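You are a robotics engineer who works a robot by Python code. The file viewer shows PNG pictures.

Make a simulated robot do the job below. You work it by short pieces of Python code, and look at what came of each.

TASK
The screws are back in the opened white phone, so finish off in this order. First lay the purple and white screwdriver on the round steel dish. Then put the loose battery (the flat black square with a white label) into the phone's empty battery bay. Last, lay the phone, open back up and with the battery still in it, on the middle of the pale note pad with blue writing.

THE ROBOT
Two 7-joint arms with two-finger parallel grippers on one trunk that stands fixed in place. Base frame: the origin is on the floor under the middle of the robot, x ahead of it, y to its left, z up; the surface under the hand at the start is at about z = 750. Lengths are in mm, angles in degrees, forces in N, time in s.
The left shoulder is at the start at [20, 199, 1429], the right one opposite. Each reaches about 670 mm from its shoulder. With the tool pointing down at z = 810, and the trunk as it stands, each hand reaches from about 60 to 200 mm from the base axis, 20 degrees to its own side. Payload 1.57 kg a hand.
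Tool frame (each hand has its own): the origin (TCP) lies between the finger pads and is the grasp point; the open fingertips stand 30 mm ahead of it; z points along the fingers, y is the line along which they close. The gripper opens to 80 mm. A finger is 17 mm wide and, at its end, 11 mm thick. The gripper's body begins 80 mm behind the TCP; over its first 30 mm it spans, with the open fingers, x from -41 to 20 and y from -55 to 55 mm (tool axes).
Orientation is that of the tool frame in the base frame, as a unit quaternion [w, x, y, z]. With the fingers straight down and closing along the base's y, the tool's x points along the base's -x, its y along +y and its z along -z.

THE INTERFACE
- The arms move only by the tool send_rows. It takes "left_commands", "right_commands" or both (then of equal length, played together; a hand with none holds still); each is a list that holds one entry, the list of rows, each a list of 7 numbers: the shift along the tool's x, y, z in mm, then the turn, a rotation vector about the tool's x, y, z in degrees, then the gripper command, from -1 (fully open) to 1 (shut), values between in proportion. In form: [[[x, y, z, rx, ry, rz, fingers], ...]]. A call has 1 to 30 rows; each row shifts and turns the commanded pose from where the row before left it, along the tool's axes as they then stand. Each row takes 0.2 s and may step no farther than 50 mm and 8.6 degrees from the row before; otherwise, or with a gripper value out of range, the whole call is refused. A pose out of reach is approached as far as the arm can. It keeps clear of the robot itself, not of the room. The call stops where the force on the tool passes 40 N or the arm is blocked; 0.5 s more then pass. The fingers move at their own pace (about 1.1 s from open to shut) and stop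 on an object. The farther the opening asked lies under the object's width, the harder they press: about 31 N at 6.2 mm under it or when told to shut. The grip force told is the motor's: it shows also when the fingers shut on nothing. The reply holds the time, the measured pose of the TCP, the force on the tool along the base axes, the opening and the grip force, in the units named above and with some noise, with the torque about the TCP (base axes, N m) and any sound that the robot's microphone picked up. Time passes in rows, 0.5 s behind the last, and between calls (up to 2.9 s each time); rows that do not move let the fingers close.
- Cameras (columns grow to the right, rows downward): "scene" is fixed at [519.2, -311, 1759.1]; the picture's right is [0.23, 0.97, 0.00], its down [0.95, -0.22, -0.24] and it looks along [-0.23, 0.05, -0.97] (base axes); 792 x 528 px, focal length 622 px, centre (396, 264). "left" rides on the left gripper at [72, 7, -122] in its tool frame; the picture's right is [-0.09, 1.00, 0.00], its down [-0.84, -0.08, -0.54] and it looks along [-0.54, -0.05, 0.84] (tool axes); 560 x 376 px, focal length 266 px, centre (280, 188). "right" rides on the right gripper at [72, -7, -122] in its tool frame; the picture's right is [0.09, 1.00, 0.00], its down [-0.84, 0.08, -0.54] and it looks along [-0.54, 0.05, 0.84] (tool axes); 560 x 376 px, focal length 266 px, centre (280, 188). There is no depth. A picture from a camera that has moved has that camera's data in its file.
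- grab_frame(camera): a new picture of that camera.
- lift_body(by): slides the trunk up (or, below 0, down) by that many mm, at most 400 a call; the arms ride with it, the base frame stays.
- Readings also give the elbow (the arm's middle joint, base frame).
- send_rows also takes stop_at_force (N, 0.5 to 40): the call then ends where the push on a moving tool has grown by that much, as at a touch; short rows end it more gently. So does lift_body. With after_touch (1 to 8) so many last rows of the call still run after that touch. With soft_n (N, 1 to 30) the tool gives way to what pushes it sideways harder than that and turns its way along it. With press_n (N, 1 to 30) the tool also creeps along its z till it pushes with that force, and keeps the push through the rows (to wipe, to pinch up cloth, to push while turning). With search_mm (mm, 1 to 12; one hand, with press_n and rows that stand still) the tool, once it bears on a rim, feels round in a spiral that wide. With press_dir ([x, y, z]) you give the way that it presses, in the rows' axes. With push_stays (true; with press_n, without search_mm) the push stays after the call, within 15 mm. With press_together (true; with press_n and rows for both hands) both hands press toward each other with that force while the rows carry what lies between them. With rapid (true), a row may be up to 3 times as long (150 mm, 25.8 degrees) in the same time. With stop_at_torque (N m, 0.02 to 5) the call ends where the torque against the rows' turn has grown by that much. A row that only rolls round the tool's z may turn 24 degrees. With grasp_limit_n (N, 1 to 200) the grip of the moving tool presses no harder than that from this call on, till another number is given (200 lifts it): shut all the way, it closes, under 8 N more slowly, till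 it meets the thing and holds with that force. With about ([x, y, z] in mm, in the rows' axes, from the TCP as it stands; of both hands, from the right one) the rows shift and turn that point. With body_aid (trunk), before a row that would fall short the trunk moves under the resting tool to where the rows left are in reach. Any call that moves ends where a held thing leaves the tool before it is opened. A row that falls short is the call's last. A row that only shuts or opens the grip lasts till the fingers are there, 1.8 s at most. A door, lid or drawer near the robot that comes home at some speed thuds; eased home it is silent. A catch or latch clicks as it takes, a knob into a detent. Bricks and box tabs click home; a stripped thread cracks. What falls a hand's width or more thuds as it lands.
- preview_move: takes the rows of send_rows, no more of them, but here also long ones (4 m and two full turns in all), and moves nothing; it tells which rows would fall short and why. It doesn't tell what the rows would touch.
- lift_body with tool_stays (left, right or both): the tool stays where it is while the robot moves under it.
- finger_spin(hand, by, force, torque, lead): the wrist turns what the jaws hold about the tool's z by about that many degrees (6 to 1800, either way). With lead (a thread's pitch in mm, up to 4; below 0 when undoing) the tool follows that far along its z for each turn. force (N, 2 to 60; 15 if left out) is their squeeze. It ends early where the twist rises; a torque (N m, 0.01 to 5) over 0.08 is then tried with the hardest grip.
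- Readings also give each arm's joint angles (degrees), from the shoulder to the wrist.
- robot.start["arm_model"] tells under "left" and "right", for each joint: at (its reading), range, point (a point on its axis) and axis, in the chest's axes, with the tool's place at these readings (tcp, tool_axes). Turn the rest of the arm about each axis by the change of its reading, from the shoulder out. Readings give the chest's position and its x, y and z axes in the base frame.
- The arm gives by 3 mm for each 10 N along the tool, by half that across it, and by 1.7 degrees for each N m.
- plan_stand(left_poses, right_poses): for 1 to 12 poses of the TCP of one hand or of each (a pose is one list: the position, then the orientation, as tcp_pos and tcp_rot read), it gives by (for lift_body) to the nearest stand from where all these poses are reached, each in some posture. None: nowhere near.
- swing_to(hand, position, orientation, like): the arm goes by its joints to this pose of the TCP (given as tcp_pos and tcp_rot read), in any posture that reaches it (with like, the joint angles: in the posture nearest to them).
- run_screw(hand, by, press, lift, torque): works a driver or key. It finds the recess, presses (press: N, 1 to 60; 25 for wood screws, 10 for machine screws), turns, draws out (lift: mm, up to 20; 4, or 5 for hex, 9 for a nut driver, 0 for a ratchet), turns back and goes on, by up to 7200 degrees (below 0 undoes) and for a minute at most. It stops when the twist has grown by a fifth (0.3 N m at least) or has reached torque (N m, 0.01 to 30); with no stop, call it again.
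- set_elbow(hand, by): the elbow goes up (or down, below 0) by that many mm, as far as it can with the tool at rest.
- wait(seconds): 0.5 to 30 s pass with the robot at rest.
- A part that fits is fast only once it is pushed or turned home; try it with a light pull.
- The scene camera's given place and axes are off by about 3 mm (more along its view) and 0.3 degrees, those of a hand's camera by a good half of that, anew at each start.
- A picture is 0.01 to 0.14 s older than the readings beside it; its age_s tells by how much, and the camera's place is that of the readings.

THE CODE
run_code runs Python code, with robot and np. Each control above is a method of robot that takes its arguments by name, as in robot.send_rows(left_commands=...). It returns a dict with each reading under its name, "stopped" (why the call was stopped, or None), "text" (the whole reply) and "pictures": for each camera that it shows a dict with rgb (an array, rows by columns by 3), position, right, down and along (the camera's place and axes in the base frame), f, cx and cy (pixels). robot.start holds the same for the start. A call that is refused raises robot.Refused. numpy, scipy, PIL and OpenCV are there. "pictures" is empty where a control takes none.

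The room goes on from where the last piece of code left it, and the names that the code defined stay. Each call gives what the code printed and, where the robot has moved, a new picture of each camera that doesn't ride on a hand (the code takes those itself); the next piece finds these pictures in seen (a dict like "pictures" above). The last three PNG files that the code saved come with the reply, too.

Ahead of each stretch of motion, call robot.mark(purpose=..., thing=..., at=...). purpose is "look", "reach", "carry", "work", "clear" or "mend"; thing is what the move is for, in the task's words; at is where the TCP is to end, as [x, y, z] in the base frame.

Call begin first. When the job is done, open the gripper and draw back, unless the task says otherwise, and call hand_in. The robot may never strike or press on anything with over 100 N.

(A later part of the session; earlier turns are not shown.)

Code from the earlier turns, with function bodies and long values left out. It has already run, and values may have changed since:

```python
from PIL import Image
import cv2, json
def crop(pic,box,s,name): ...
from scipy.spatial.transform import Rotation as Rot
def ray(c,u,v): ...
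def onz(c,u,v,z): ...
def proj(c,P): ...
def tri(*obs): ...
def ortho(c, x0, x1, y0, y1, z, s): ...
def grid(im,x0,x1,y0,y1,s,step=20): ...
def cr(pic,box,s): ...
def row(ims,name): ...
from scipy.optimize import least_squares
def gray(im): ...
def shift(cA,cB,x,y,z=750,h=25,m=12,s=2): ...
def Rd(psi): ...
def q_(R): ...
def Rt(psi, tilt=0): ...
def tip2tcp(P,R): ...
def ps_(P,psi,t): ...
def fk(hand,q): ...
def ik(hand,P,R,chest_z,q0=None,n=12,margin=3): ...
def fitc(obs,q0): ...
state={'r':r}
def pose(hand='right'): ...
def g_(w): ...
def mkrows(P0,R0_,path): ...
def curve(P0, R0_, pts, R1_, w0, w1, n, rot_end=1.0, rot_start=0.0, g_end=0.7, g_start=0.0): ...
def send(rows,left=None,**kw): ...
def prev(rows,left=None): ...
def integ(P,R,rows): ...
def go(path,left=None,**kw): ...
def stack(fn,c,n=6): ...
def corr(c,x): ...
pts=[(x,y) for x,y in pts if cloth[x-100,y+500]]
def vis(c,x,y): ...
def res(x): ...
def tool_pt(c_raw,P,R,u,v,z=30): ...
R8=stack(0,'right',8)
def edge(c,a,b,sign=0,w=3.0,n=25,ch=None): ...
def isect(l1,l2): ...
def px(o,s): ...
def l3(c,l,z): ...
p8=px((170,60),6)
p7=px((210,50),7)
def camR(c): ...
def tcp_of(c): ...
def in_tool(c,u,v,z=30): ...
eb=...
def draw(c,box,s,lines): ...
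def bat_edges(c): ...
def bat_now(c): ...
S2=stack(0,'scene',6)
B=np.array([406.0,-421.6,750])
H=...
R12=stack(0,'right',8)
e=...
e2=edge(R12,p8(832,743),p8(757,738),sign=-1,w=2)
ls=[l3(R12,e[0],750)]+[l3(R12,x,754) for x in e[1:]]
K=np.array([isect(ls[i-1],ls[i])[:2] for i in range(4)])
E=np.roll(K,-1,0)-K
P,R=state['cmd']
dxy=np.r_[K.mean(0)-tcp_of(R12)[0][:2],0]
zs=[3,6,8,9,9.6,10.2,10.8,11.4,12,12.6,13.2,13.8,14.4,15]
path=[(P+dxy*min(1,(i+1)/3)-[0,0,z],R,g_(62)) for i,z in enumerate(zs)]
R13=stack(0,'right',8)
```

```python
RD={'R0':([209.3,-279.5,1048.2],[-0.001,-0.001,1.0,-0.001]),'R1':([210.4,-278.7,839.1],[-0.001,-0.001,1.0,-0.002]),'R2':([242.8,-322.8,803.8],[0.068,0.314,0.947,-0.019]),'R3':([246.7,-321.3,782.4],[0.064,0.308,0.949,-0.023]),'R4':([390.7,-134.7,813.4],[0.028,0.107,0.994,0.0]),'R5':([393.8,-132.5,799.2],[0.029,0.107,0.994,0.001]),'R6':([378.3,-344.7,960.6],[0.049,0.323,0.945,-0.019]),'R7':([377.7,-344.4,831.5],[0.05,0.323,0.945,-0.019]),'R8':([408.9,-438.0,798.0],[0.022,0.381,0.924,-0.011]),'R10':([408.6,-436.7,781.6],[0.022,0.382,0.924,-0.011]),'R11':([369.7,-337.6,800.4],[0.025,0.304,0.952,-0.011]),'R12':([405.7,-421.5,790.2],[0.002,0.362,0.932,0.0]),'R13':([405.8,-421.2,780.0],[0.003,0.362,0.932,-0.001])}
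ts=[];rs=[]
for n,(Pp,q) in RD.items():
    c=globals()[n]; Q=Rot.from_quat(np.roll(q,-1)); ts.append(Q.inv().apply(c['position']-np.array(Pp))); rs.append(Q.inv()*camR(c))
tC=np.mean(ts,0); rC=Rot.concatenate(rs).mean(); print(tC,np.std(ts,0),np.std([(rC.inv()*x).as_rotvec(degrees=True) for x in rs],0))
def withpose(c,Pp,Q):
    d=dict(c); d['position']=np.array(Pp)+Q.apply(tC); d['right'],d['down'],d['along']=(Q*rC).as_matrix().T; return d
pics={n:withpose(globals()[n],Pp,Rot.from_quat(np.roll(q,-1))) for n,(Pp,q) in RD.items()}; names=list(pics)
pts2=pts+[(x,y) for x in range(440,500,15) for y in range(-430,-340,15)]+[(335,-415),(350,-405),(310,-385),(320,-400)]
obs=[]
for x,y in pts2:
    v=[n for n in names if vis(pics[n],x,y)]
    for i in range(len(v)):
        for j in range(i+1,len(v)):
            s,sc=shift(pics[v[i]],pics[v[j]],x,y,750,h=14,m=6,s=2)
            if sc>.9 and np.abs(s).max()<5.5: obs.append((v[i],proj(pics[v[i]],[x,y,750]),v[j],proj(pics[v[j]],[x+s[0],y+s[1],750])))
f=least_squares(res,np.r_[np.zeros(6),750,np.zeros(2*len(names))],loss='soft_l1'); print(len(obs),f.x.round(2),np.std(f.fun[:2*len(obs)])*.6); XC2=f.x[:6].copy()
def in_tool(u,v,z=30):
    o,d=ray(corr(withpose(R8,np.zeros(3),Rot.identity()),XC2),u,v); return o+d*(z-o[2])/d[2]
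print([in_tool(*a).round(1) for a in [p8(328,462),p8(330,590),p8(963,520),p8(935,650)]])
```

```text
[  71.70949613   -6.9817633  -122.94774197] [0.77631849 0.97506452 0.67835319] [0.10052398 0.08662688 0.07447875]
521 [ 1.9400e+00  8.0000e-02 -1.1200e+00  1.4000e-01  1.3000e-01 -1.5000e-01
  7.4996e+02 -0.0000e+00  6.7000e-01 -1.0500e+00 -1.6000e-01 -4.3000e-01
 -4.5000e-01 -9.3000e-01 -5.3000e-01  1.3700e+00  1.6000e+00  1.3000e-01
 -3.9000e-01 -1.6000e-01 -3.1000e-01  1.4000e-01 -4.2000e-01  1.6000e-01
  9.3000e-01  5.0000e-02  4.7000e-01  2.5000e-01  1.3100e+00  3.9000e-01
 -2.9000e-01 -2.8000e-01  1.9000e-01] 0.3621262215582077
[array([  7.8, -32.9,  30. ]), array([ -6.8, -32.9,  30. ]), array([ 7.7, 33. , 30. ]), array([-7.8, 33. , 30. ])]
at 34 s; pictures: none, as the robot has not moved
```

```python
def bat_edges(c):
    e0=edge(c,p8(392,308),p8(932,359),sign=-1,w=2)
    a=edge(c,p8(936,378),p8(914,495),sign=-1,w=2); b=edge(c,p8(879,680),p8(854,795),sign=-1,w=2); e1=(np.mean(a,0),np.mean(b,0))
    a=edge(c,p8(854,797),p8(775,791),sign=-1,w=2); b=edge(c,p8(573,775),p8(384,758),sign=-1,w=2); e2=(np.mean(a,0),np.mean(b,0))
    a=edge(c,p8(383,758),p8(384,650),sign=-1,w=2); b=edge(c,p8(385,450),p8(386,322),sign=-1,w=2); e3=(np.mean(a,0),np.mean(b,0))
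    return [e0,e1,e2,e3]
def quad(ls): return np.array([isect(ls[i-1],ls[i])[:2] for i in range(4)])
def info(K):
    E=np.roll(K,-1,0)-K; a=np.degrees(np.arctan2(E[:,1],E[:,0])); return K.mean(0).round(2),np.linalg.norm(E,axis=1).round(1),((a+[0,90,180,-90])%360).round(1)
c13=pics['R13']; e13=bat_edges(c13)
K=quad([l3(c13,e13[0],750)]+[l3(c13,x,754) for x in e13[1:]]); print(info(K))
cc=corr(c13,XC2); Kcam=camR(cc).inv().apply(np.c_[K,np.full(4,750.)]-cc['position'])
KB=quad([l3(pics['R7'],x,758.8) for x in eb]); print(info(KB))
P,R=state['cmd']; dpsi=54.5-info(K)[2].mean(); Rb2=Rot.from_euler('z',dpsi,degrees=True)*R
H=P+np.r_[KB.mean(0)+[0.2,0.6]-K.mean(0),13.5]; print(H,dpsi)
path=[(P+[0,0,2],R,1),(P+[0,0,6],R,1)]+curve(P+[0,0,6],R,[P+[0,0,26],H+[0,0,12],H],Rb2,0,0,11,rot_start=.1,rot_end=.85)
print(np.round([a[0] for a in path]))
pv=robot.preview_move(right_commands=[mkrows(P,R,path)])['text']; print(pv)
if 'every row' in pv:
    robot.mark(purpose='carry',thing='loose battery into the battery bay',at=[float(a) for a in (H-[0,0,5]).round()])
    r=go(path)
    R14=withpose(stack(0,'right',8),*pose()); cr(R14,(170,60,390,220),6).save('right.png'); print(bat_now(R14).mean(0))
```

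```text
(array([ 406.34, -421.74]), array([53.6, 49.9, 53.3, 49.8]), array([47.6, 47.1, 47.5, 47.4]))
(array([ 371.11, -336.19]), array([55.1, 51.7, 55. , 51.7]), array([54.5, 54.2, 54.4, 54.4]))
[ 370.8750468  -334.95100696  793.5       ] 7.100000000000001
[[ 406. -421.  782.]
 [ 406. -421.  786.]
 [ 405. -420.  790.]
 [ 403. -414.  795.]
 [ 400. -406.  798.]
 [ 396. -396.  800.]
 [ 391. -385.  801.]
 [ 387. -374.  802.]
 [ 382. -363.  802.]
 [ 378. -353.  801.]
 [ 375. -344.  799.]
 [ 372. -338.  797.]
 [ 371. -335.  794.]]
every row is in reach
stopped None
t: 37.2
left_tcp_pos: [289.4, 169.7, 879.2]
left_tcp_rot: [0.0, 0.0, 1.0, 0.0]
right_tcp_pos: [371.4, -335.2, 796.5]
right_tcp_rot: [0.0, 0.304, 0.953, 0.0]
right_ft_force: [0.4, -0.2, -0.1]
right_ft_torque: [0.0, 0.01, 0.0]
right_width: 52.6
right_grip_force: 24.6
right_joint angles: [40.4, 45.2, -27.8, 80.2, 53.2, -103.0, 47.3]
right_elbow: [150.6, -359.3, 971.3]
right joints allow a turn about the tool's z of: [140.0, -220.0]
chest position: [-0.8, -0.1, 1090.6]
cmd [ 370.9 -335.   793.5] err [ 0.5 -0.2  3. ] [ 0.08  0.33 -0.03]
[ 371.83815521 -335.57074126  766.49580138]
at 37 s; pictures: scene, right.png
```

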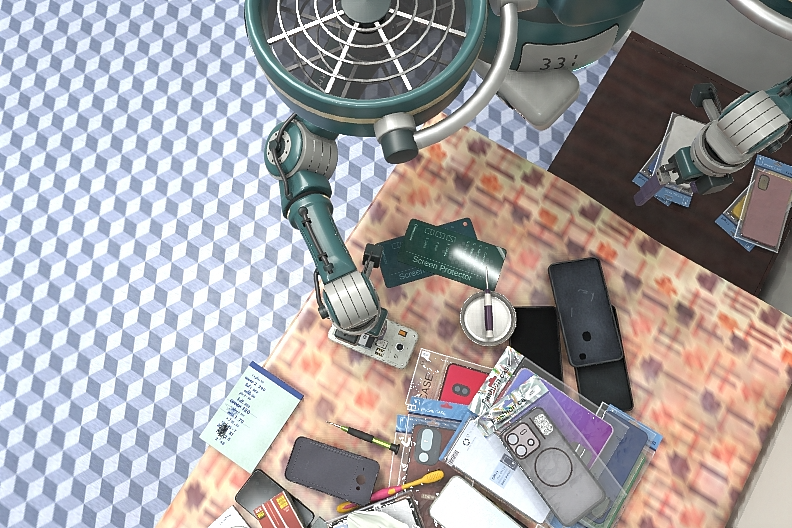

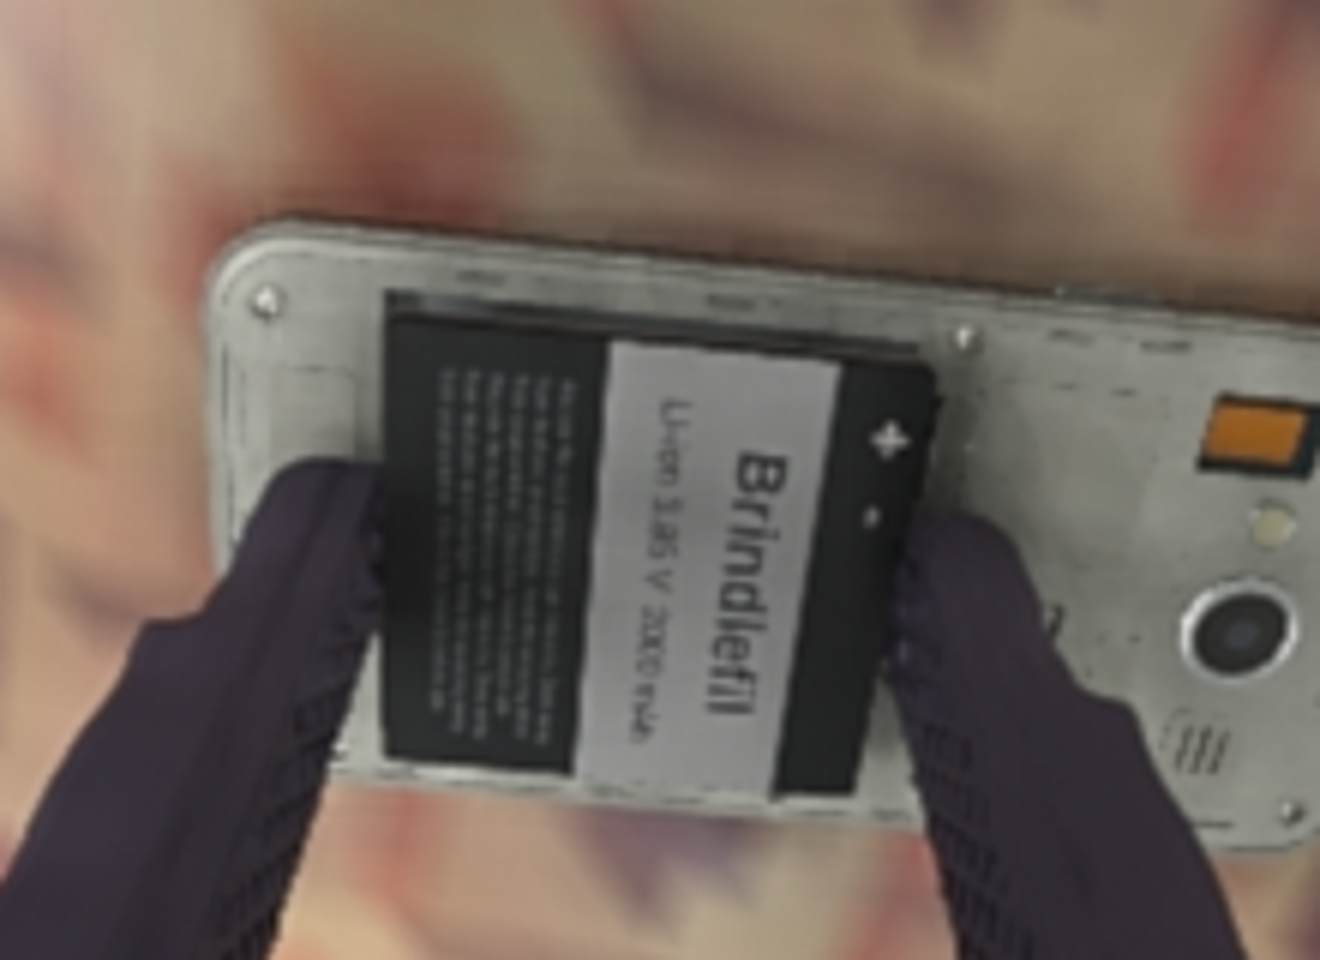

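```python
ZP=758.8
c7=corr(pics['R7'],XC2)
feat=[onz(c7,*p7(u,v),ZP)[:2] for u,v in [(122,142),(863,152),(1185,248),(1378,232),(1160,468),(1125,600),(1220,670),(345,104),(610,118)]]
def bay_in(c):
    cc=corr(c,XC2); A=[];Bp=[]
    for x,y in feat:
        s,sc=shift(c7,cc,x,y,ZP,h=5,m=4,s=5)
        if sc>.75: A.append((x,y));Bp.append((x+s[0],y+s[1]))
    A=np.array(A);Bp=np.array(Bp); M,inl=cv2.estimateAffinePartial2D(A,Bp,method=cv2.LMEDS)
    print(len(A),'scale',np.hypot(*M[:,0]).round(4),'rot',np.degrees(np.arctan2(M[1,0],M[0,0])).round(2),'res',np.abs(A@M[:,:2].T+M[:,2]-Bp).max(1).round(1))
    return KB@M[:,:2].T+M[:,2]
kb=bay_in(R14); kt=bat_now(R14); print(info(kb),info(kt[:,:2]),kt[:,2])
u_=np.array([np.cos(np.radians(54.4)),np.sin(np.radians(54.4))]); f_=np.array([u_[1],-u_[0]])
print('bay - battery: along',((kb.mean(0)-kt.mean(0)[:2])@u_).round(2),'forward',((kb.mean(0)-kt.mean(0)[:2])@f_).round(2))
ne=l3(R14,edge(R14,p8(386,290),p8(918,343),sign=-1,w=1.5),ZP); print('near edge gap',((kt[:2,:2].mean(0)-np.mean(ne,0)[:2])@f_).round(2),np.degrees(np.arctan2(*(ne[1]-ne[0])[1::-1])))
a=onz(corr(R14,XC2),*p8(385,297),ZP);b=onz(corr(R14,XC2),*p8(918,349),ZP); print('end gaps',((kt[0,:2]-a[:2])@u_).round(2),((b[:2]-kt[1,:2])@u_).round(2))
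cc=corr(R14,XC2); Ls=[(proj(cc,np.r_[kb[i-1],ZP]),proj(cc,np.r_[kb[i],ZP])) for i in range(4)]
row([draw(R14,(215,95,345,200),9,Ls)],'a.png'); print(tcp_of(stack(0,'right',1))[0])
```

```text
8 scale 1.0084 rot -0.21 res [0.2 0.1 0.  0.  0.1 0.1 0.1 0.2]
(array([ 372.72, -337.27]), array([55.6, 52.2, 55.4, 52.1]), array([54.3, 54. , 54.2, 54.2])) (array([ 371.84, -335.57]), array([53.6, 49.9, 53.3, 49.8]), array([54.6, 54.2, 54.5, 54.4])) [766.66141012 766.64497532 766.32992143 766.34689863]
bay - battery: along -0.87 forward 1.7
near edge gap -0.72 54.32248672388098
end gaps 1.53 -0.37
[ 370.95257111 -335.5725247   794.77335961]
at 37 s; pictures: a.png
```

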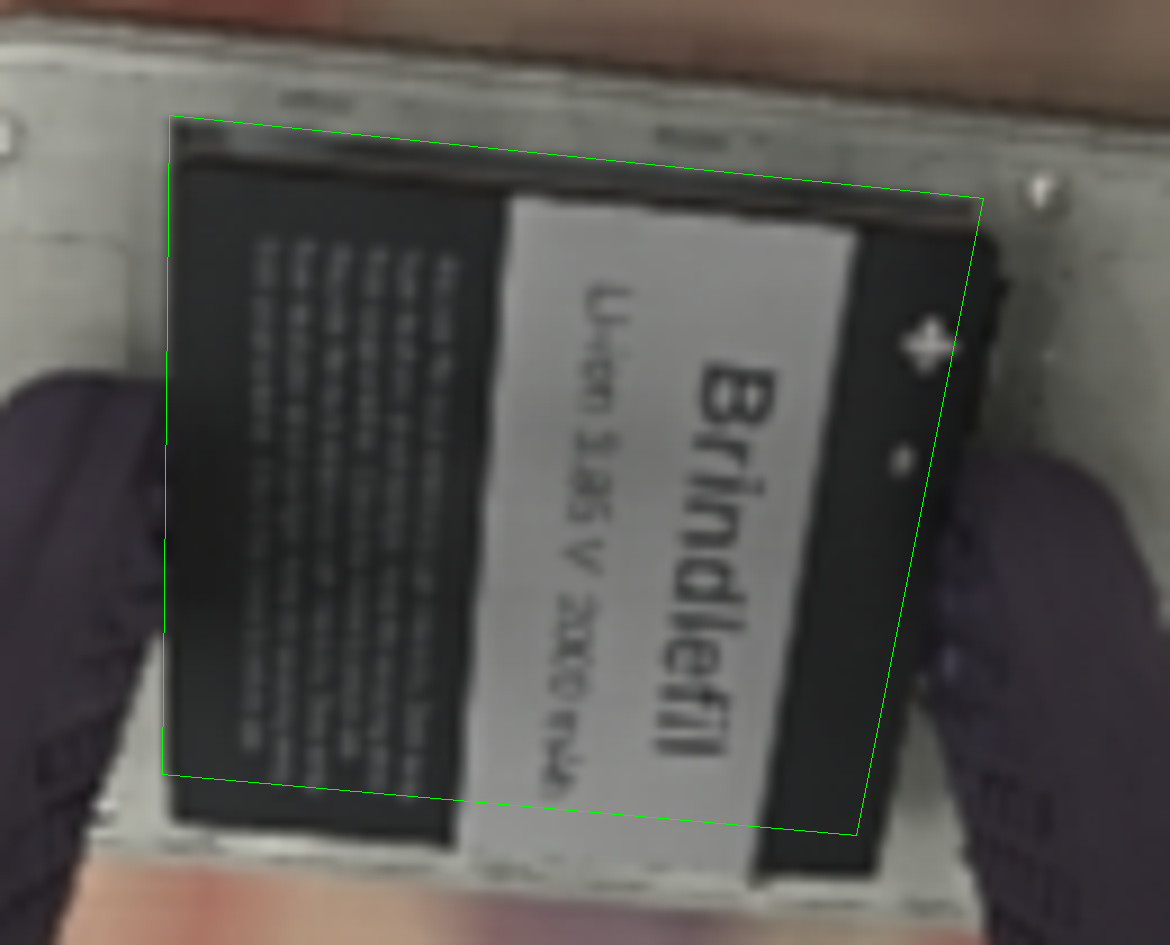

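```python
P,R=state['cmd']; dxy=np.r_[-0.9*u_+1.0*f_,0]; R2_=Rot.from_euler('z',-0.15,degrees=True)*R
zs=[1.2,2.4,3.3,4,4.6,5.2,5.8,6.4,7,7.6,8.2,8.8,9.4]
path=[(P+dxy*min(1,(i+1)/2)-[0,0,z],R2_,1) for i,z in enumerate(zs)]
r=go(path,stop_at_force=2); print(pose()[0]+pose()[1].apply([0,0,30]))
raw=stack(0,'right',8); print(tcp_of(raw)[0]); R15=withpose(raw,*pose())
kb=bay_in(R15); kt=bat_now(R15); print(info(kb),info(kt[:,:2]),kt[:,2])
print('bay - battery: along',((kb.mean(0)-kt.mean(0)[:2])@u_).round(2),'forward',((kb.mean(0)-kt.mean(0)[:2])@f_).round(2))
row([cr(R15,(200,90,360,210),8)],'a.png')
```

```text
stopped stopped in row 10 (right hand): the force on the tool changed by as much as was asked; the commanded pose now lies on the row's line, as far along as the tool got
t: 39.7
left_tcp_pos: [289.4, 169.6, 879.2]
left_tcp_rot: [0.0, 0.0, 1.0, 0.0]
right_tcp_pos: [369.8, -337.0, 788.3]
right_tcp_rot: [0.0, 0.304, 0.953, 0.0]
right_ft_force: [-0.4, 0.0, -0.8]
right_ft_torque: [-0.03, 0.05, -0.01]
right_width: 52.6
right_grip_force: 24.6
right_joint angles: [39.7, 45.1, -27.9, 79.4, 52.9, -101.7, 46.7]
right_elbow: [150.3, -360.4, 969.4]
right joints allow a turn about the tool's z of: [140.0, -220.0]
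chest position: [-0.8, -0.2, 1090.6]
stopped in row 10 (right hand): the force on the tool changed by as much as was asked; the commanded pose now lies on the row's line, as far along as the tool got
cmd [ 369.8 -337.   788.3] err [0. 0. 0.] [0. 0. 0.]
[ 369.8 -337.   758.3]
[ 370.33441431 -336.42707578  788.15779519]
7 scale 0.998 rot -0.15 res [0.  0.1 0.1 0.1 0.2 0.2 0.1]
(array([ 370.72, -337.1 ]), array([55. , 51.6, 54.9, 51.6]), array([54.3, 54. , 54.2, 54.2])) (array([ 370.24, -337.37]), array([53.6, 49.9, 53.3, 49.8]), array([54.6, 54.2, 54.5, 54.4])) [758.46141012 758.44497532 758.12992143 758.14689863]
bay - battery: along 0.5 forward 0.23
at 40 s; pictures: scene, a.png
```

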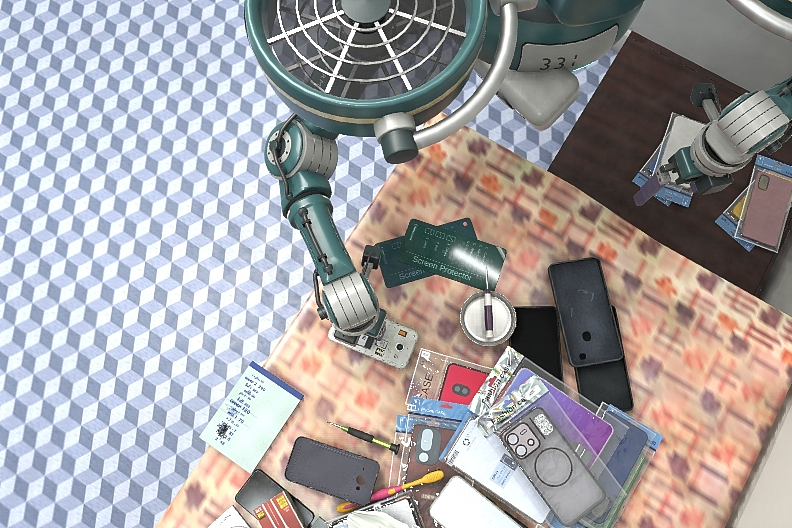

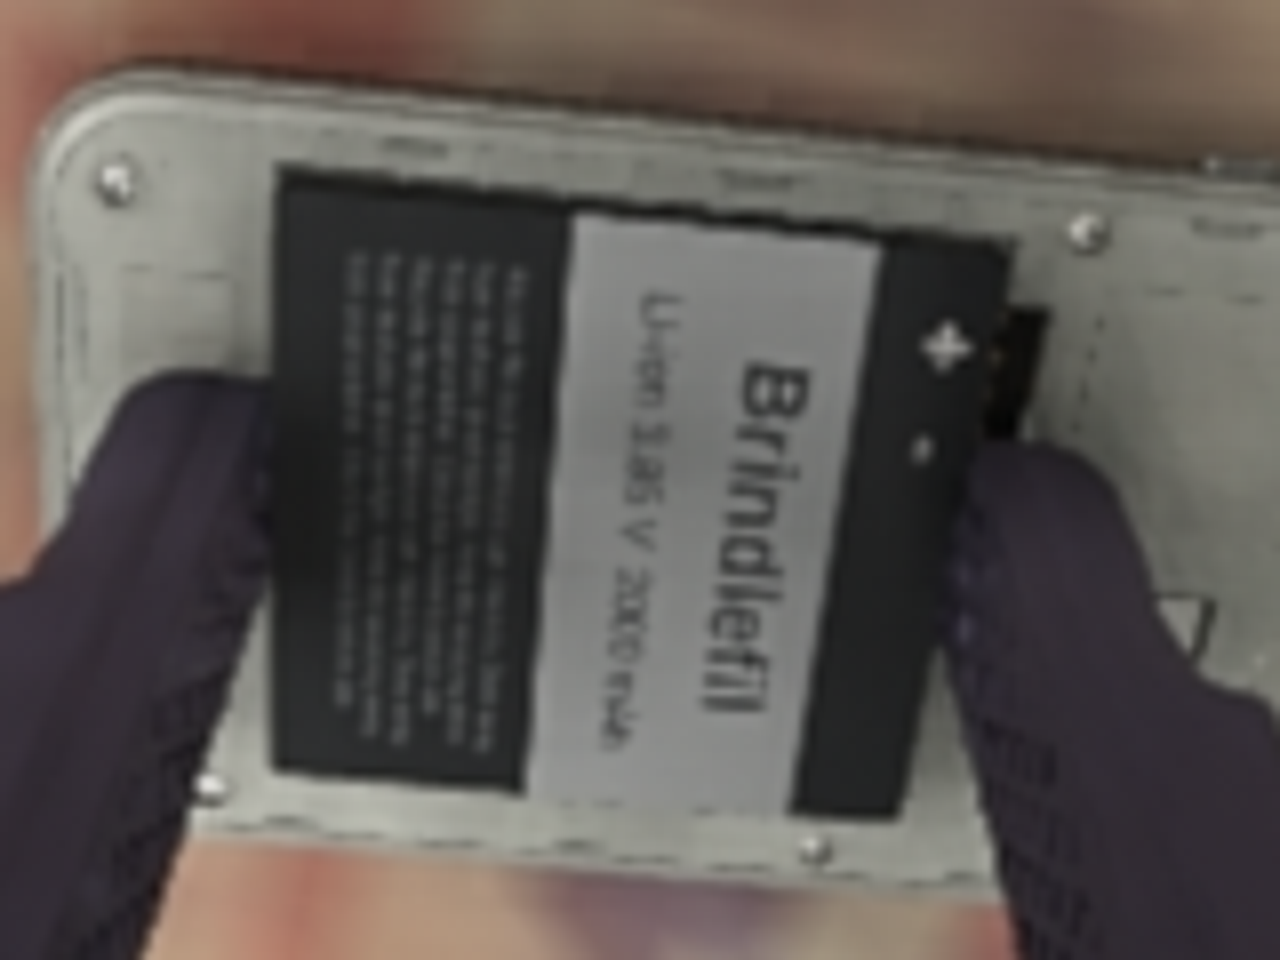

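```python
r=send([[0,0,0,0,0,0,g_(60)]])
R16=withpose(stack(0,'right',8),*pose()); row([cr(R16,(200,90,360,210),8)],'a.png')
```

```text
stopped None
t: 40.4
left_tcp_pos: [289.4, 169.6, 879.2]
left_tcp_rot: [0.0, 0.0, 1.0, 0.0]
left_mean force: [-0.19, -0.29, -0.06]
right_tcp_pos: [369.8, -337.1, 788.3]
right_tcp_rot: [0.0, 0.304, 0.953, 0.0]
right_ft_force: [-0.2, 0.3, -0.4]
right_mean force: [0.15, -0.19, 0.1]
right_ft_torque: [0.02, -0.01, 0.0]
right_width: 59.8
right_grip_force: 0.0
right_joint angles: [39.7, 45.1, -27.9, 79.4, 52.8, -101.7, 46.7]
right_elbow: [150.3, -360.4, 969.4]
right joints allow a turn about the tool's z of: [140.0, -220.0]
chest position: [-0.8, -0.2, 1090.6]
at 40 s; pictures: scene, a.png
```

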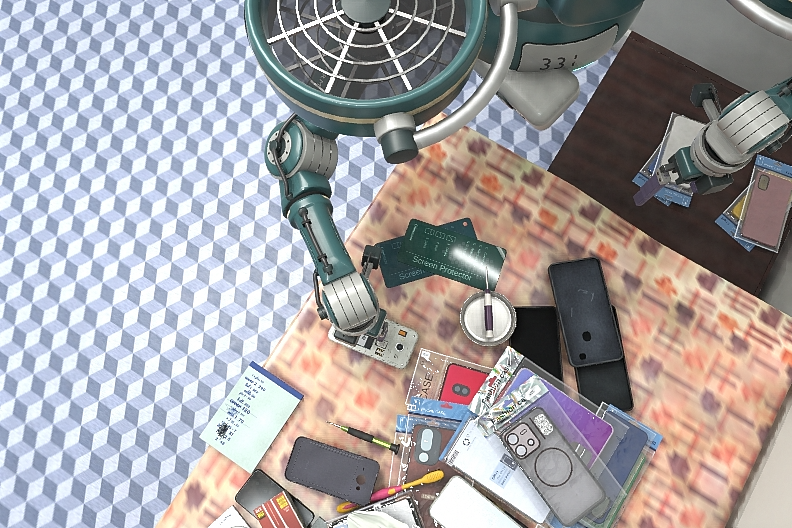

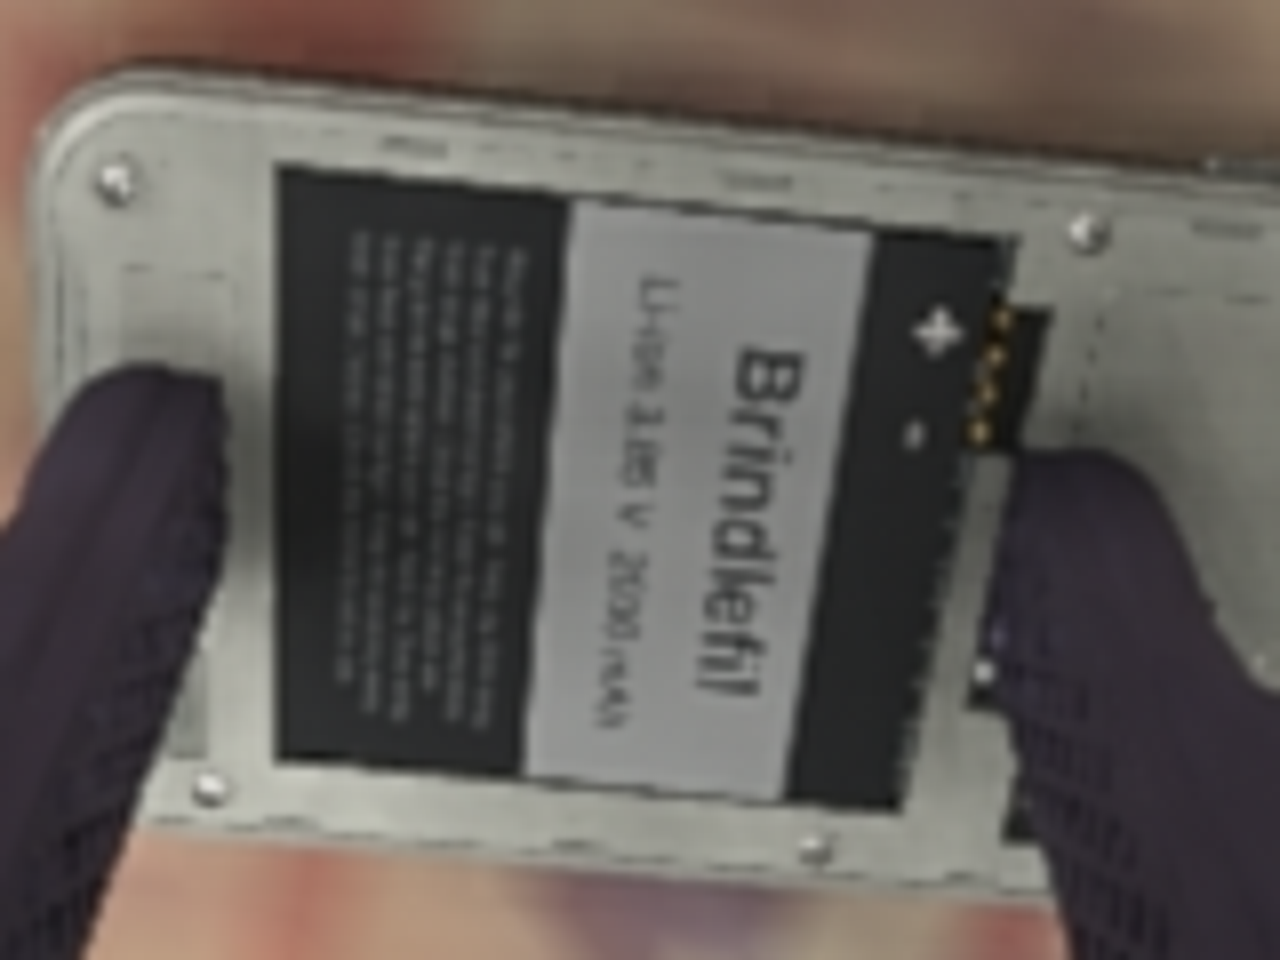

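```python
c15=corr(R15,XC2);c16=corr(R16,XC2); pp=px((200,90),8)
for u,v in [(947,345),(380,290),(380,700),(740,690),(600,720),(660,320),(770,390)]:
    X=onz(c15,*pp(u,v),762.3); out=[]
    a=gray(ortho(c15,X[0]-4,X[0]+4,X[1]-4,X[1]+4,762.3,5))
    b=gray(ortho(c16,X[0]-7,X[0]+7,X[1]-7,X[1]+7,758.3,5)); rr=cv2.matchTemplate(b,a,cv2.TM_CCOEFF_NORMED); i,j=np.unravel_index(rr.argmax(),rr.shape); s=np.array([i/5-3,j/5-3])
    print((u,v),'rest after a 4 mm drop: along %.1f forward %.1f'%(s@u_,s@f_),rr.max().round(2))
def orth2(c,ctr,ang,hl,hw,z,s):
    a=np.array([np.cos(np.radians(ang)),np.sin(np.radians(ang)),0]);b=np.array([a[1],-a[0],0])
    I,J=np.meshgrid((np.arange(int(2*hl*s))+.5)/s-hl,(np.arange(int(2*hw*s))+.5)/s-hw); D=np.r_[ctr,z]+I[...,None]*a+J[...,None]*b-c['position']
    w=D@c['along']; u=c['cx']+c['f']*(D@c['right'])/w; v=c['cy']+c['f']*(D@c['down'])/w
    im=cv2.remap(np.ascontiguousarray(c['rgb']),(u-.5).astype('f4'),(v-.5).astype('f4'),cv2.INTER_CUBIC)
    for k in range(-int(hl//10)*10,int(hl),10): x=int((k+hl)*s); cv2.line(im,(x,0),(x,10),(255,0,0),1); cv2.putText(im,str(k),(x-10,22),0,.4,(255,0,0),1)
    for k in range(-int(hw//10)*10,int(hw),10): y=int((k+hw)*s); cv2.line(im,(0,y),(10,y),(255,0,0),1); cv2.putText(im,str(k),(12,y+4),0,.4,(255,0,0),1)
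    return Image.fromarray(im)
BC=np.array([371.0,-336.8])
a=orth2(c7,BC+20*u_,54.3,80,45,757,6); b=orth2(corr(pics['R6'],XC2),BC+20*u_,54.3,80,45,757,6)
o=Image.new('RGB',(a.width,a.height*2)); o.paste(a,(0,0)); o.paste(b,(0,a.height)); o.save('a.png')
row([Image.fromarray(grid(ortho(c,370,570,-630,-430,757,3.5),370,570,-630,-430,3.5,20)) for c in (S2,corr(pics['R6'],XC2))],'b.png')
cr(R8,(0,0,560,376),2).save('c.png')
```

```text
(947, 345) rest after a 4 mm drop: along -0.2 forward 0.4 0.95
(380, 290) rest after a 4 mm drop: along -0.3 forward -0.0 0.92
(380, 700) rest after a 4 mm drop: along -0.4 forward 0.1 0.97
(740, 690) rest after a 4 mm drop: along -0.1 forward 0.8 0.84
(600, 720) rest after a 4 mm drop: along -0.3 forward 1.2 0.73
(660, 320) rest after a 4 mm drop: along -0.3 forward 0.2 0.95
(770, 390) rest after a 4 mm drop: along -0.2 forward 0.4 0.97
at 40 s; pictures: a.png, b.png, c.png
```

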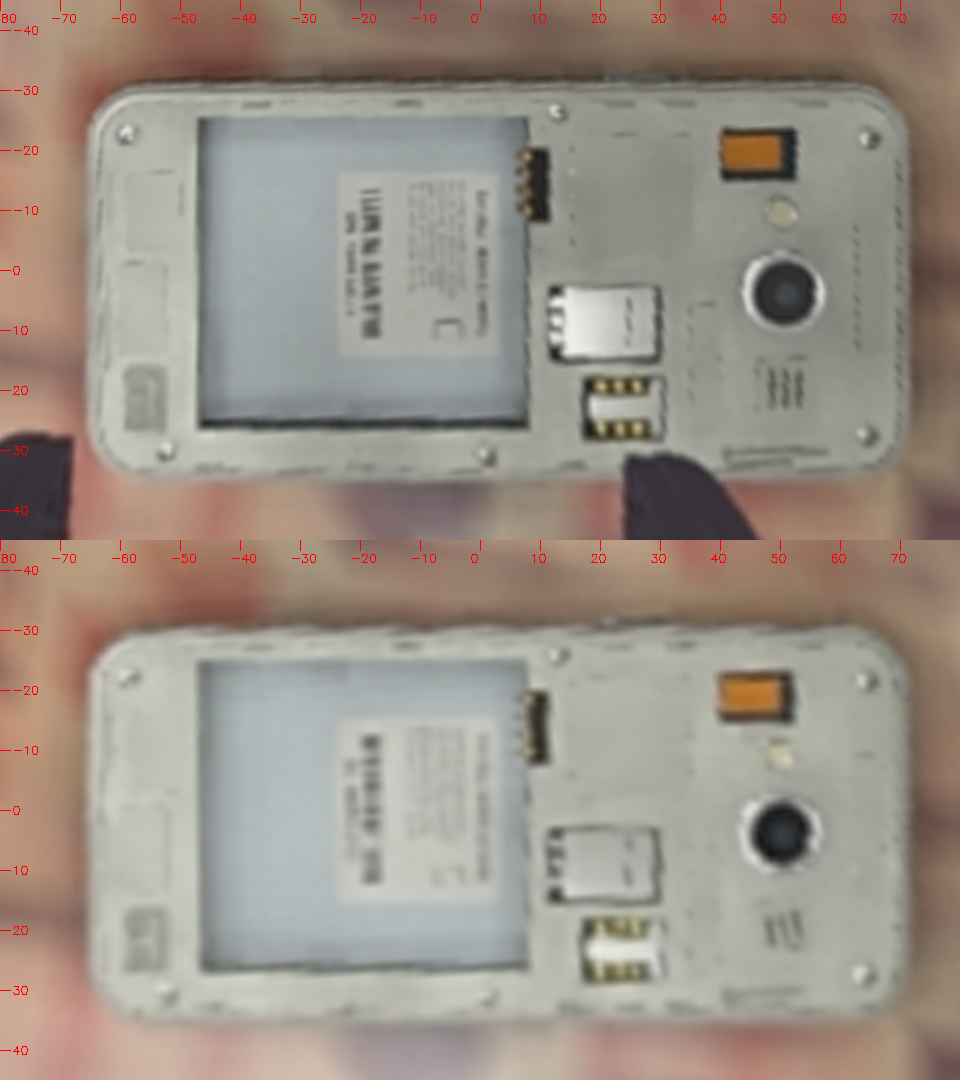

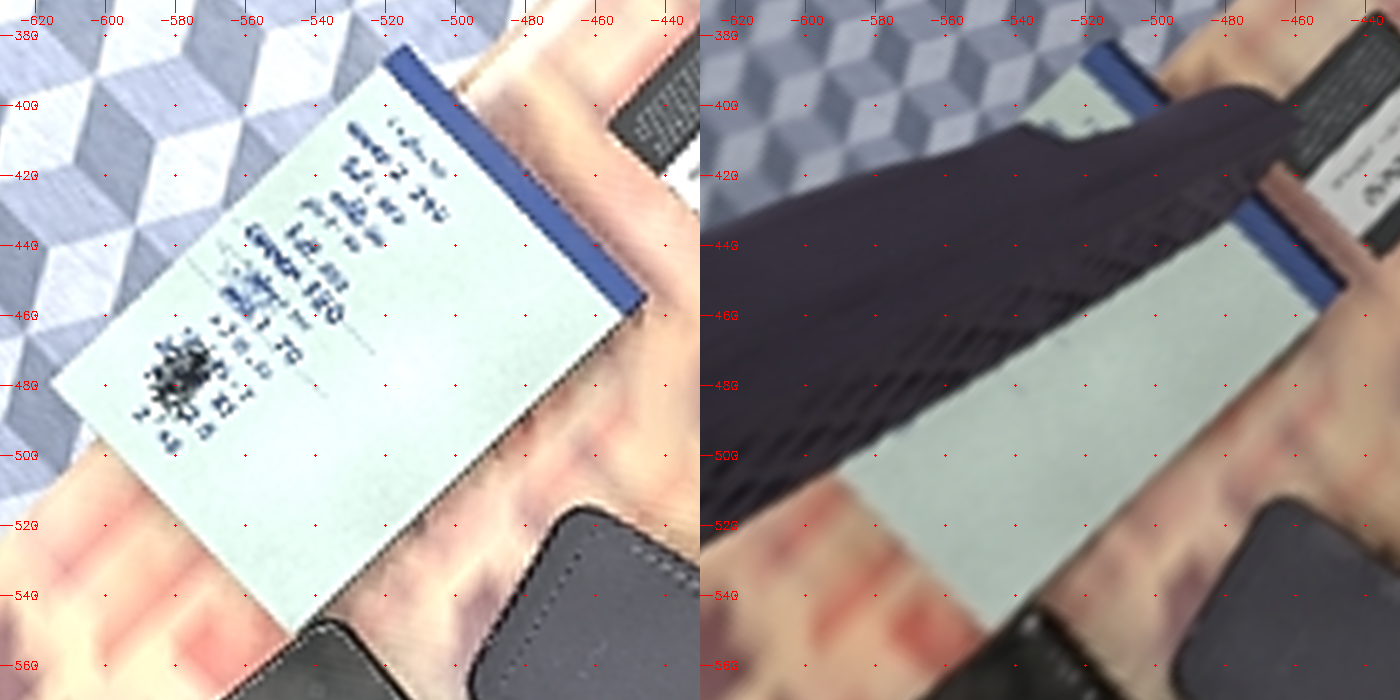

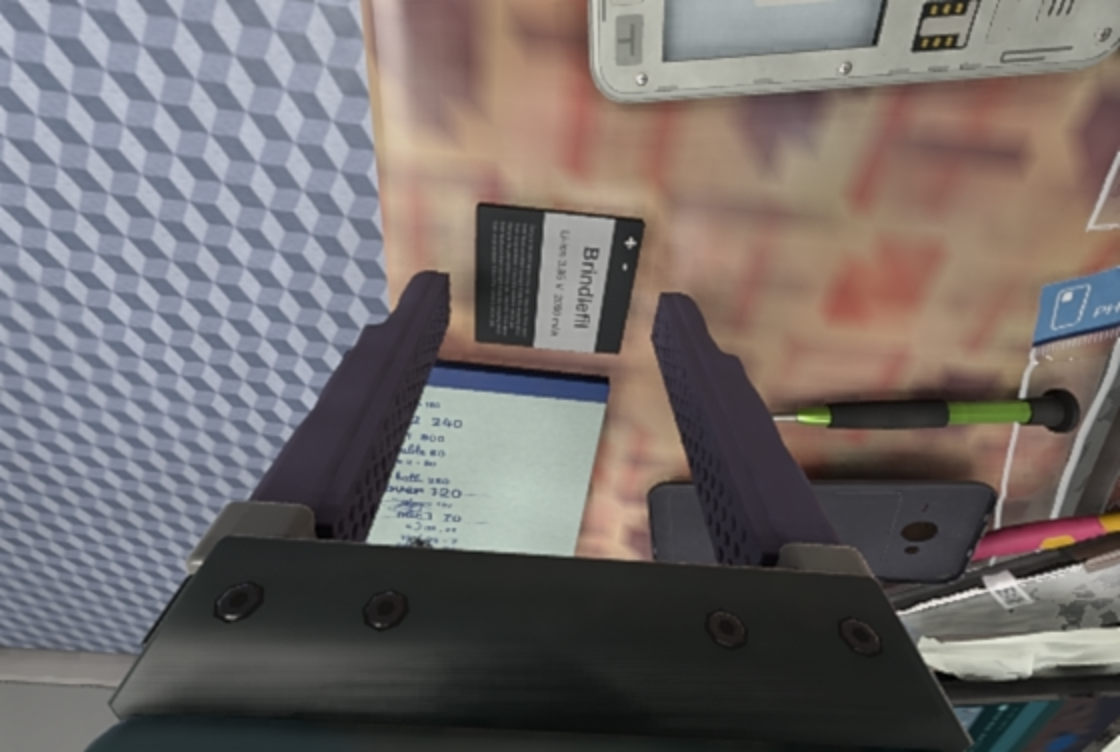

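```python
def curve2(P0,R0_,a0,pts,a1,w1,n,rot_start=0.,rot_end=1.,w0=None,g_start=0.):
    # pts are places of the point between the fingertips; yaw and lean blend, so the fingertips stay level
    tip0=np.array(P0)+30*R0_.as_matrix()[:,2]; base=curve(tip0,R0_,pts,R0_,w1 if w0 is None else w0,w1,n,g_start=g_start); out=[]
    for i,(T,_,g) in enumerate(base):
        a=np.clip(((i+1)/n-rot_start)/(rot_end-rot_start),0,1); a=.65*a+.35*a*a*(3-2*a)
        Rn=Rt(a0[0]+a*(a1[0]-a0[0]),a0[1]+a*(a1[1]-a0[1])); out.append((tip2tcp(T,Rn),Rn,g))
    return out
TP=34; PC=BC+23.1*u_+2.1*f_; GT=PC+(-6.5+5)*u_; print(PC,GT)
zt0=750+8.5*np.sin(np.radians(TP))
P,R=state['cmd']; tip=P+R.apply([0,0,30]); HT=np.r_[GT,zt0+13]
path1=curve2(P,R,(-35.4,0),[tip+[0,0,36],HT+[0,0,22],HT],(54.3,TP),80,16,rot_start=.08,rot_end=.98,w0=60,g_start=.13)
print(np.round([a[0]+a[1].apply([0,0,30]) for a in path1]))
prev(mkrows(P,R,path1))
PAD=np.array([467.3,-531.3]); pa=-46.4; v_=np.array([np.cos(np.radians(pa)),np.sin(np.radians(pa))])
Rg=Rt(54.3,TP); Pg=tip2tcp(np.r_[GT,zt0+.7],Rg); PT=np.r_[PAD-1.5*v_,zt0+6]
path2=curve2(Pg,Rg,(54.3,TP),[np.r_[GT,zt0+70],PT+[0,0,60],PT],(pa,TP),0,16,rot_start=.15,rot_end=.9)
prev(mkrows(P,R,path1[1::2]+[(Pg,Rg,-1)]+path2))
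```

```text
[ 386.15455221 -319.23983066] [ 385.28136775 -320.4594818 ]
[[ 370. -337.  760.]
 [ 370. -337.  762.]
 [ 370. -337.  765.]
 [ 370. -336.  768.]
 [ 371. -336.  772.]
 [ 372. -335.  776.]
 [ 373. -334.  780.]
 [ 375. -331.  783.]
 [ 378. -328.  785.]
 [ 381. -325.  784.]
 [ 383. -323.  781.]
 [ 384. -322.  778.]
 [ 385. -321.  774.]
 [ 385. -321.  772.]
 [ 385. -320.  769.]
 [ 385. -320.  768.]]
4.0 7.8 every row is in reach
19.1 15.6 every row is in reach
at 40 s; pictures: scene
```

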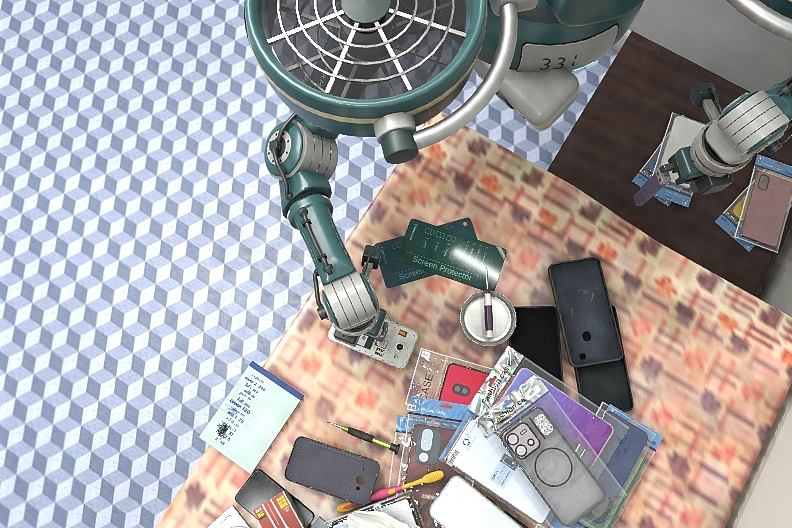

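```python
HT=np.r_[GT,zt0+15]
path1=[(P+[0,0,4],R,g_(60)),(P+[0,0,11],R,g_(60))]+curve2(P+[0,0,11],R,(-35.4,0),[tip+[0,0,42],HT+[0,0,24],HT],(54.3,TP),80,15)
pv=robot.preview_move(right_commands=[mkrows(P,R,path1)])['text']; print(pv); prev(mkrows(P,R,path1))
if 'every row' in pv:
    robot.mark(purpose='reach',thing='opened white phone',at=[float(a) for a in Pg.round()])
    r=go(path1)
    raw=stack(0,'right',8); print(tcp_of(raw)[0]); R17=withpose(raw,*pose()); cr(R17,(0,0,560,376),2).save('right.png')
    c17=corr(R17,XC2); orth2(c17,PC,54.3,80,50,757,6).save('a.png')
```

```text
every row is in reach
7.0 7.5 every row is in reach
stopped None
t: 44.3
left_tcp_pos: [289.4, 169.6, 879.2]
left_tcp_rot: [0.0, 0.0, 1.0, 0.0]
right_tcp_pos: [375.9, -332.9, 794.1]
right_tcp_rot: [0.262, -0.436, 0.851, 0.133]
right_ft_force: [-1.0, 0.1, -0.6]
right_ft_torque: [0.02, -0.03, 0.0]
right_width: 79.5
right_grip_force: 0.1
right_joint angles: [20.0, 59.8, -16.8, 79.1, 90.3, -71.5, -60.3]
right_elbow: [87.6, -401.6, 982.2]
right joints allow a turn about the tool's z of: [230.0, -110.0]
chest position: [-0.8, -0.2, 1090.6]
cmd [ 375.5 -334.1  794.6] err [ 0.4  1.2 -0.5] [ 0.06 -0.19 -0.08]
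[ 376.42667838 -332.30823889  795.20509561]
at 44 s; pictures: scene, right.png, a.png
```

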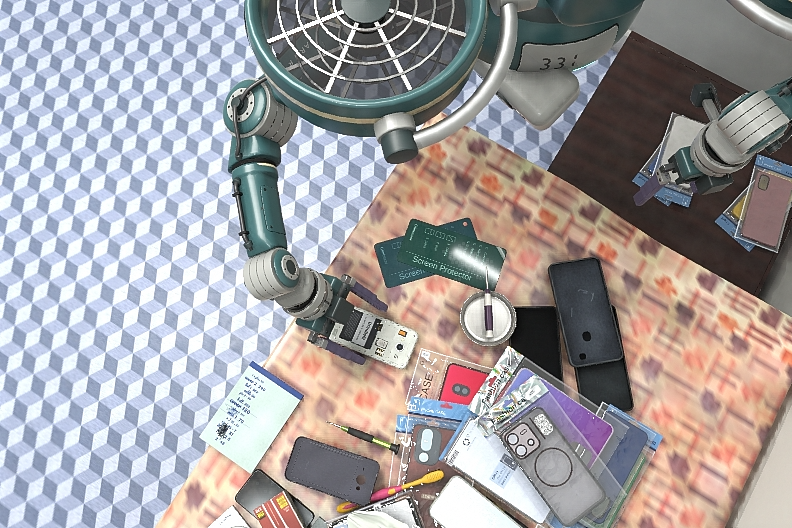

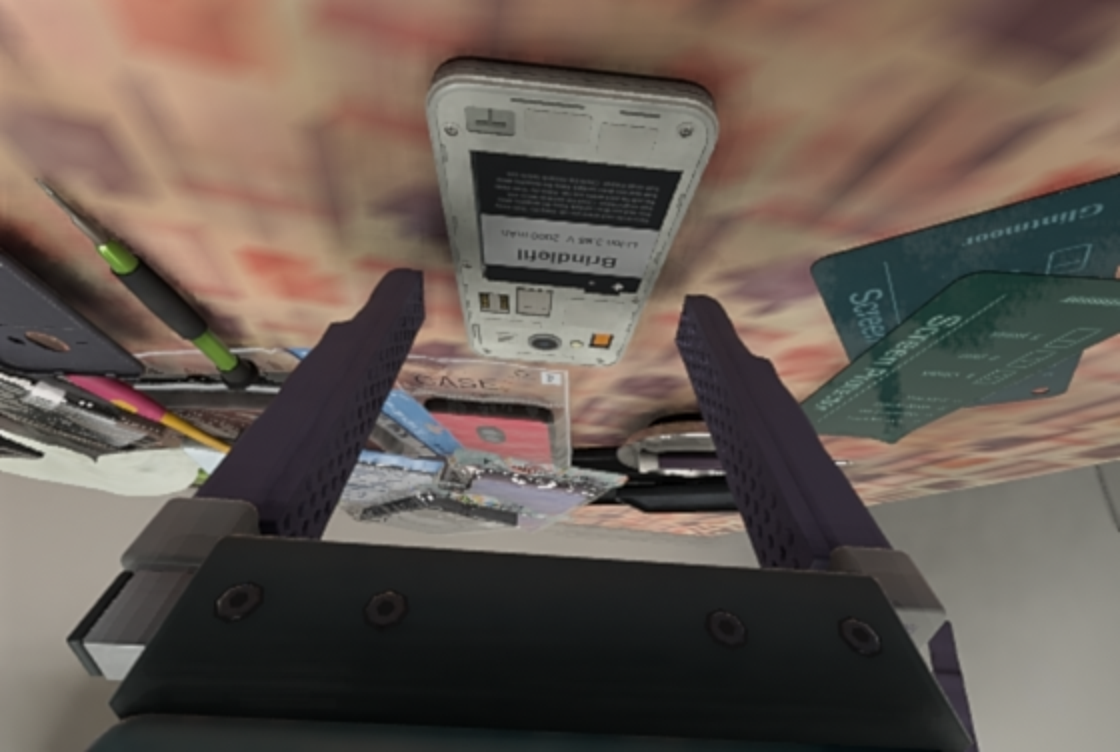

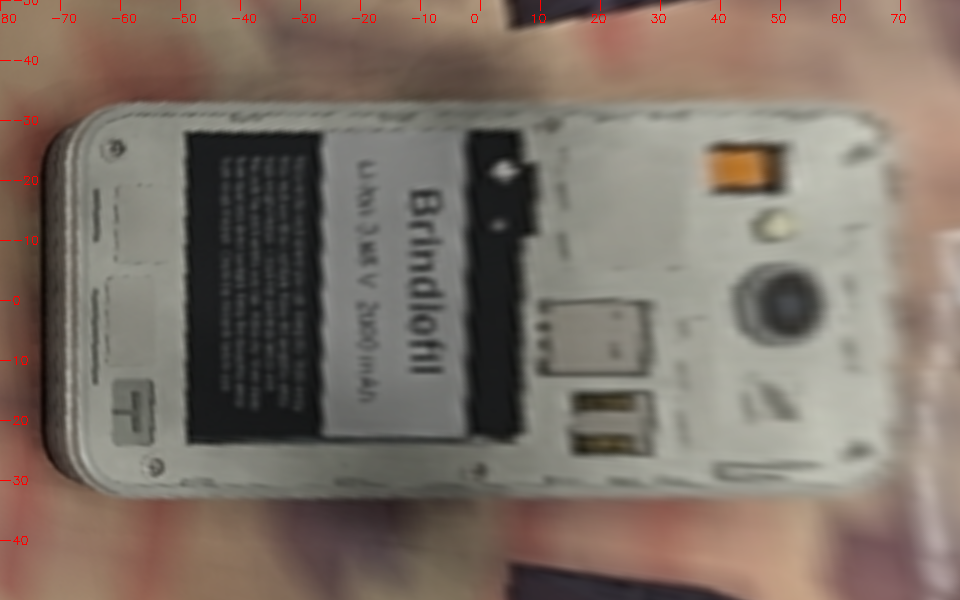

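```python
P,R=state['cmd']; zs=[3,7,10.5,12.3,13.2,13.8,14.4,15,15.6,16.2,16.8,17.4,18]
dxy=np.r_[-1.0*u_,0]
path=[(P+dxy*min(1,(i+1)/3)-[0,0,z],R,-1) for i,z in enumerate(zs)]
path.append((path[-1][0]+[0,0,0.6],R,-1))
r=go(path,stop_at_force=2.5,after_touch=1); print(pose()[0]+pose()[1].apply([0,0,30]),zt0)
state['cmd']=pose()
R18=withpose(stack(0,'right',4),*pose()); cr(R18,(160,20,400,220),4).save('right.png')
```

```text
stopped None
t: 47.1
left_tcp_pos: [289.4, 169.6, 879.2]
left_tcp_rot: [0.0, 0.0, 1.0, 0.0]
right_tcp_pos: [375.8, -335.2, 780.2]
right_tcp_rot: [0.261, -0.437, 0.851, 0.133]
right_ft_force: [-0.5, 1.4, 0.2]
right_ft_torque: [0.04, 0.03, -0.02]
right_width: 79.5
right_grip_force: 0.0
right_joint angles: [19.1, 58.5, -17.1, 77.2, 89.8, -70.1, -62.3]
right_elbow: [85.1, -397.5, 974.4]
right joints allow a turn about the tool's z of: [230.0, -110.0]
a touch in row 10; it went on from row 14
chest position: [-0.8, -0.2, 1090.6]
cmd [ 374.9 -334.9  777.2] err [ 0.9 -0.3  3. ] [-0.02 -0.11  0.03]
[ 385.62976683 -321.57894863  755.34355931] 754.7531396795014
at 47 s; pictures: scene, right.png
```

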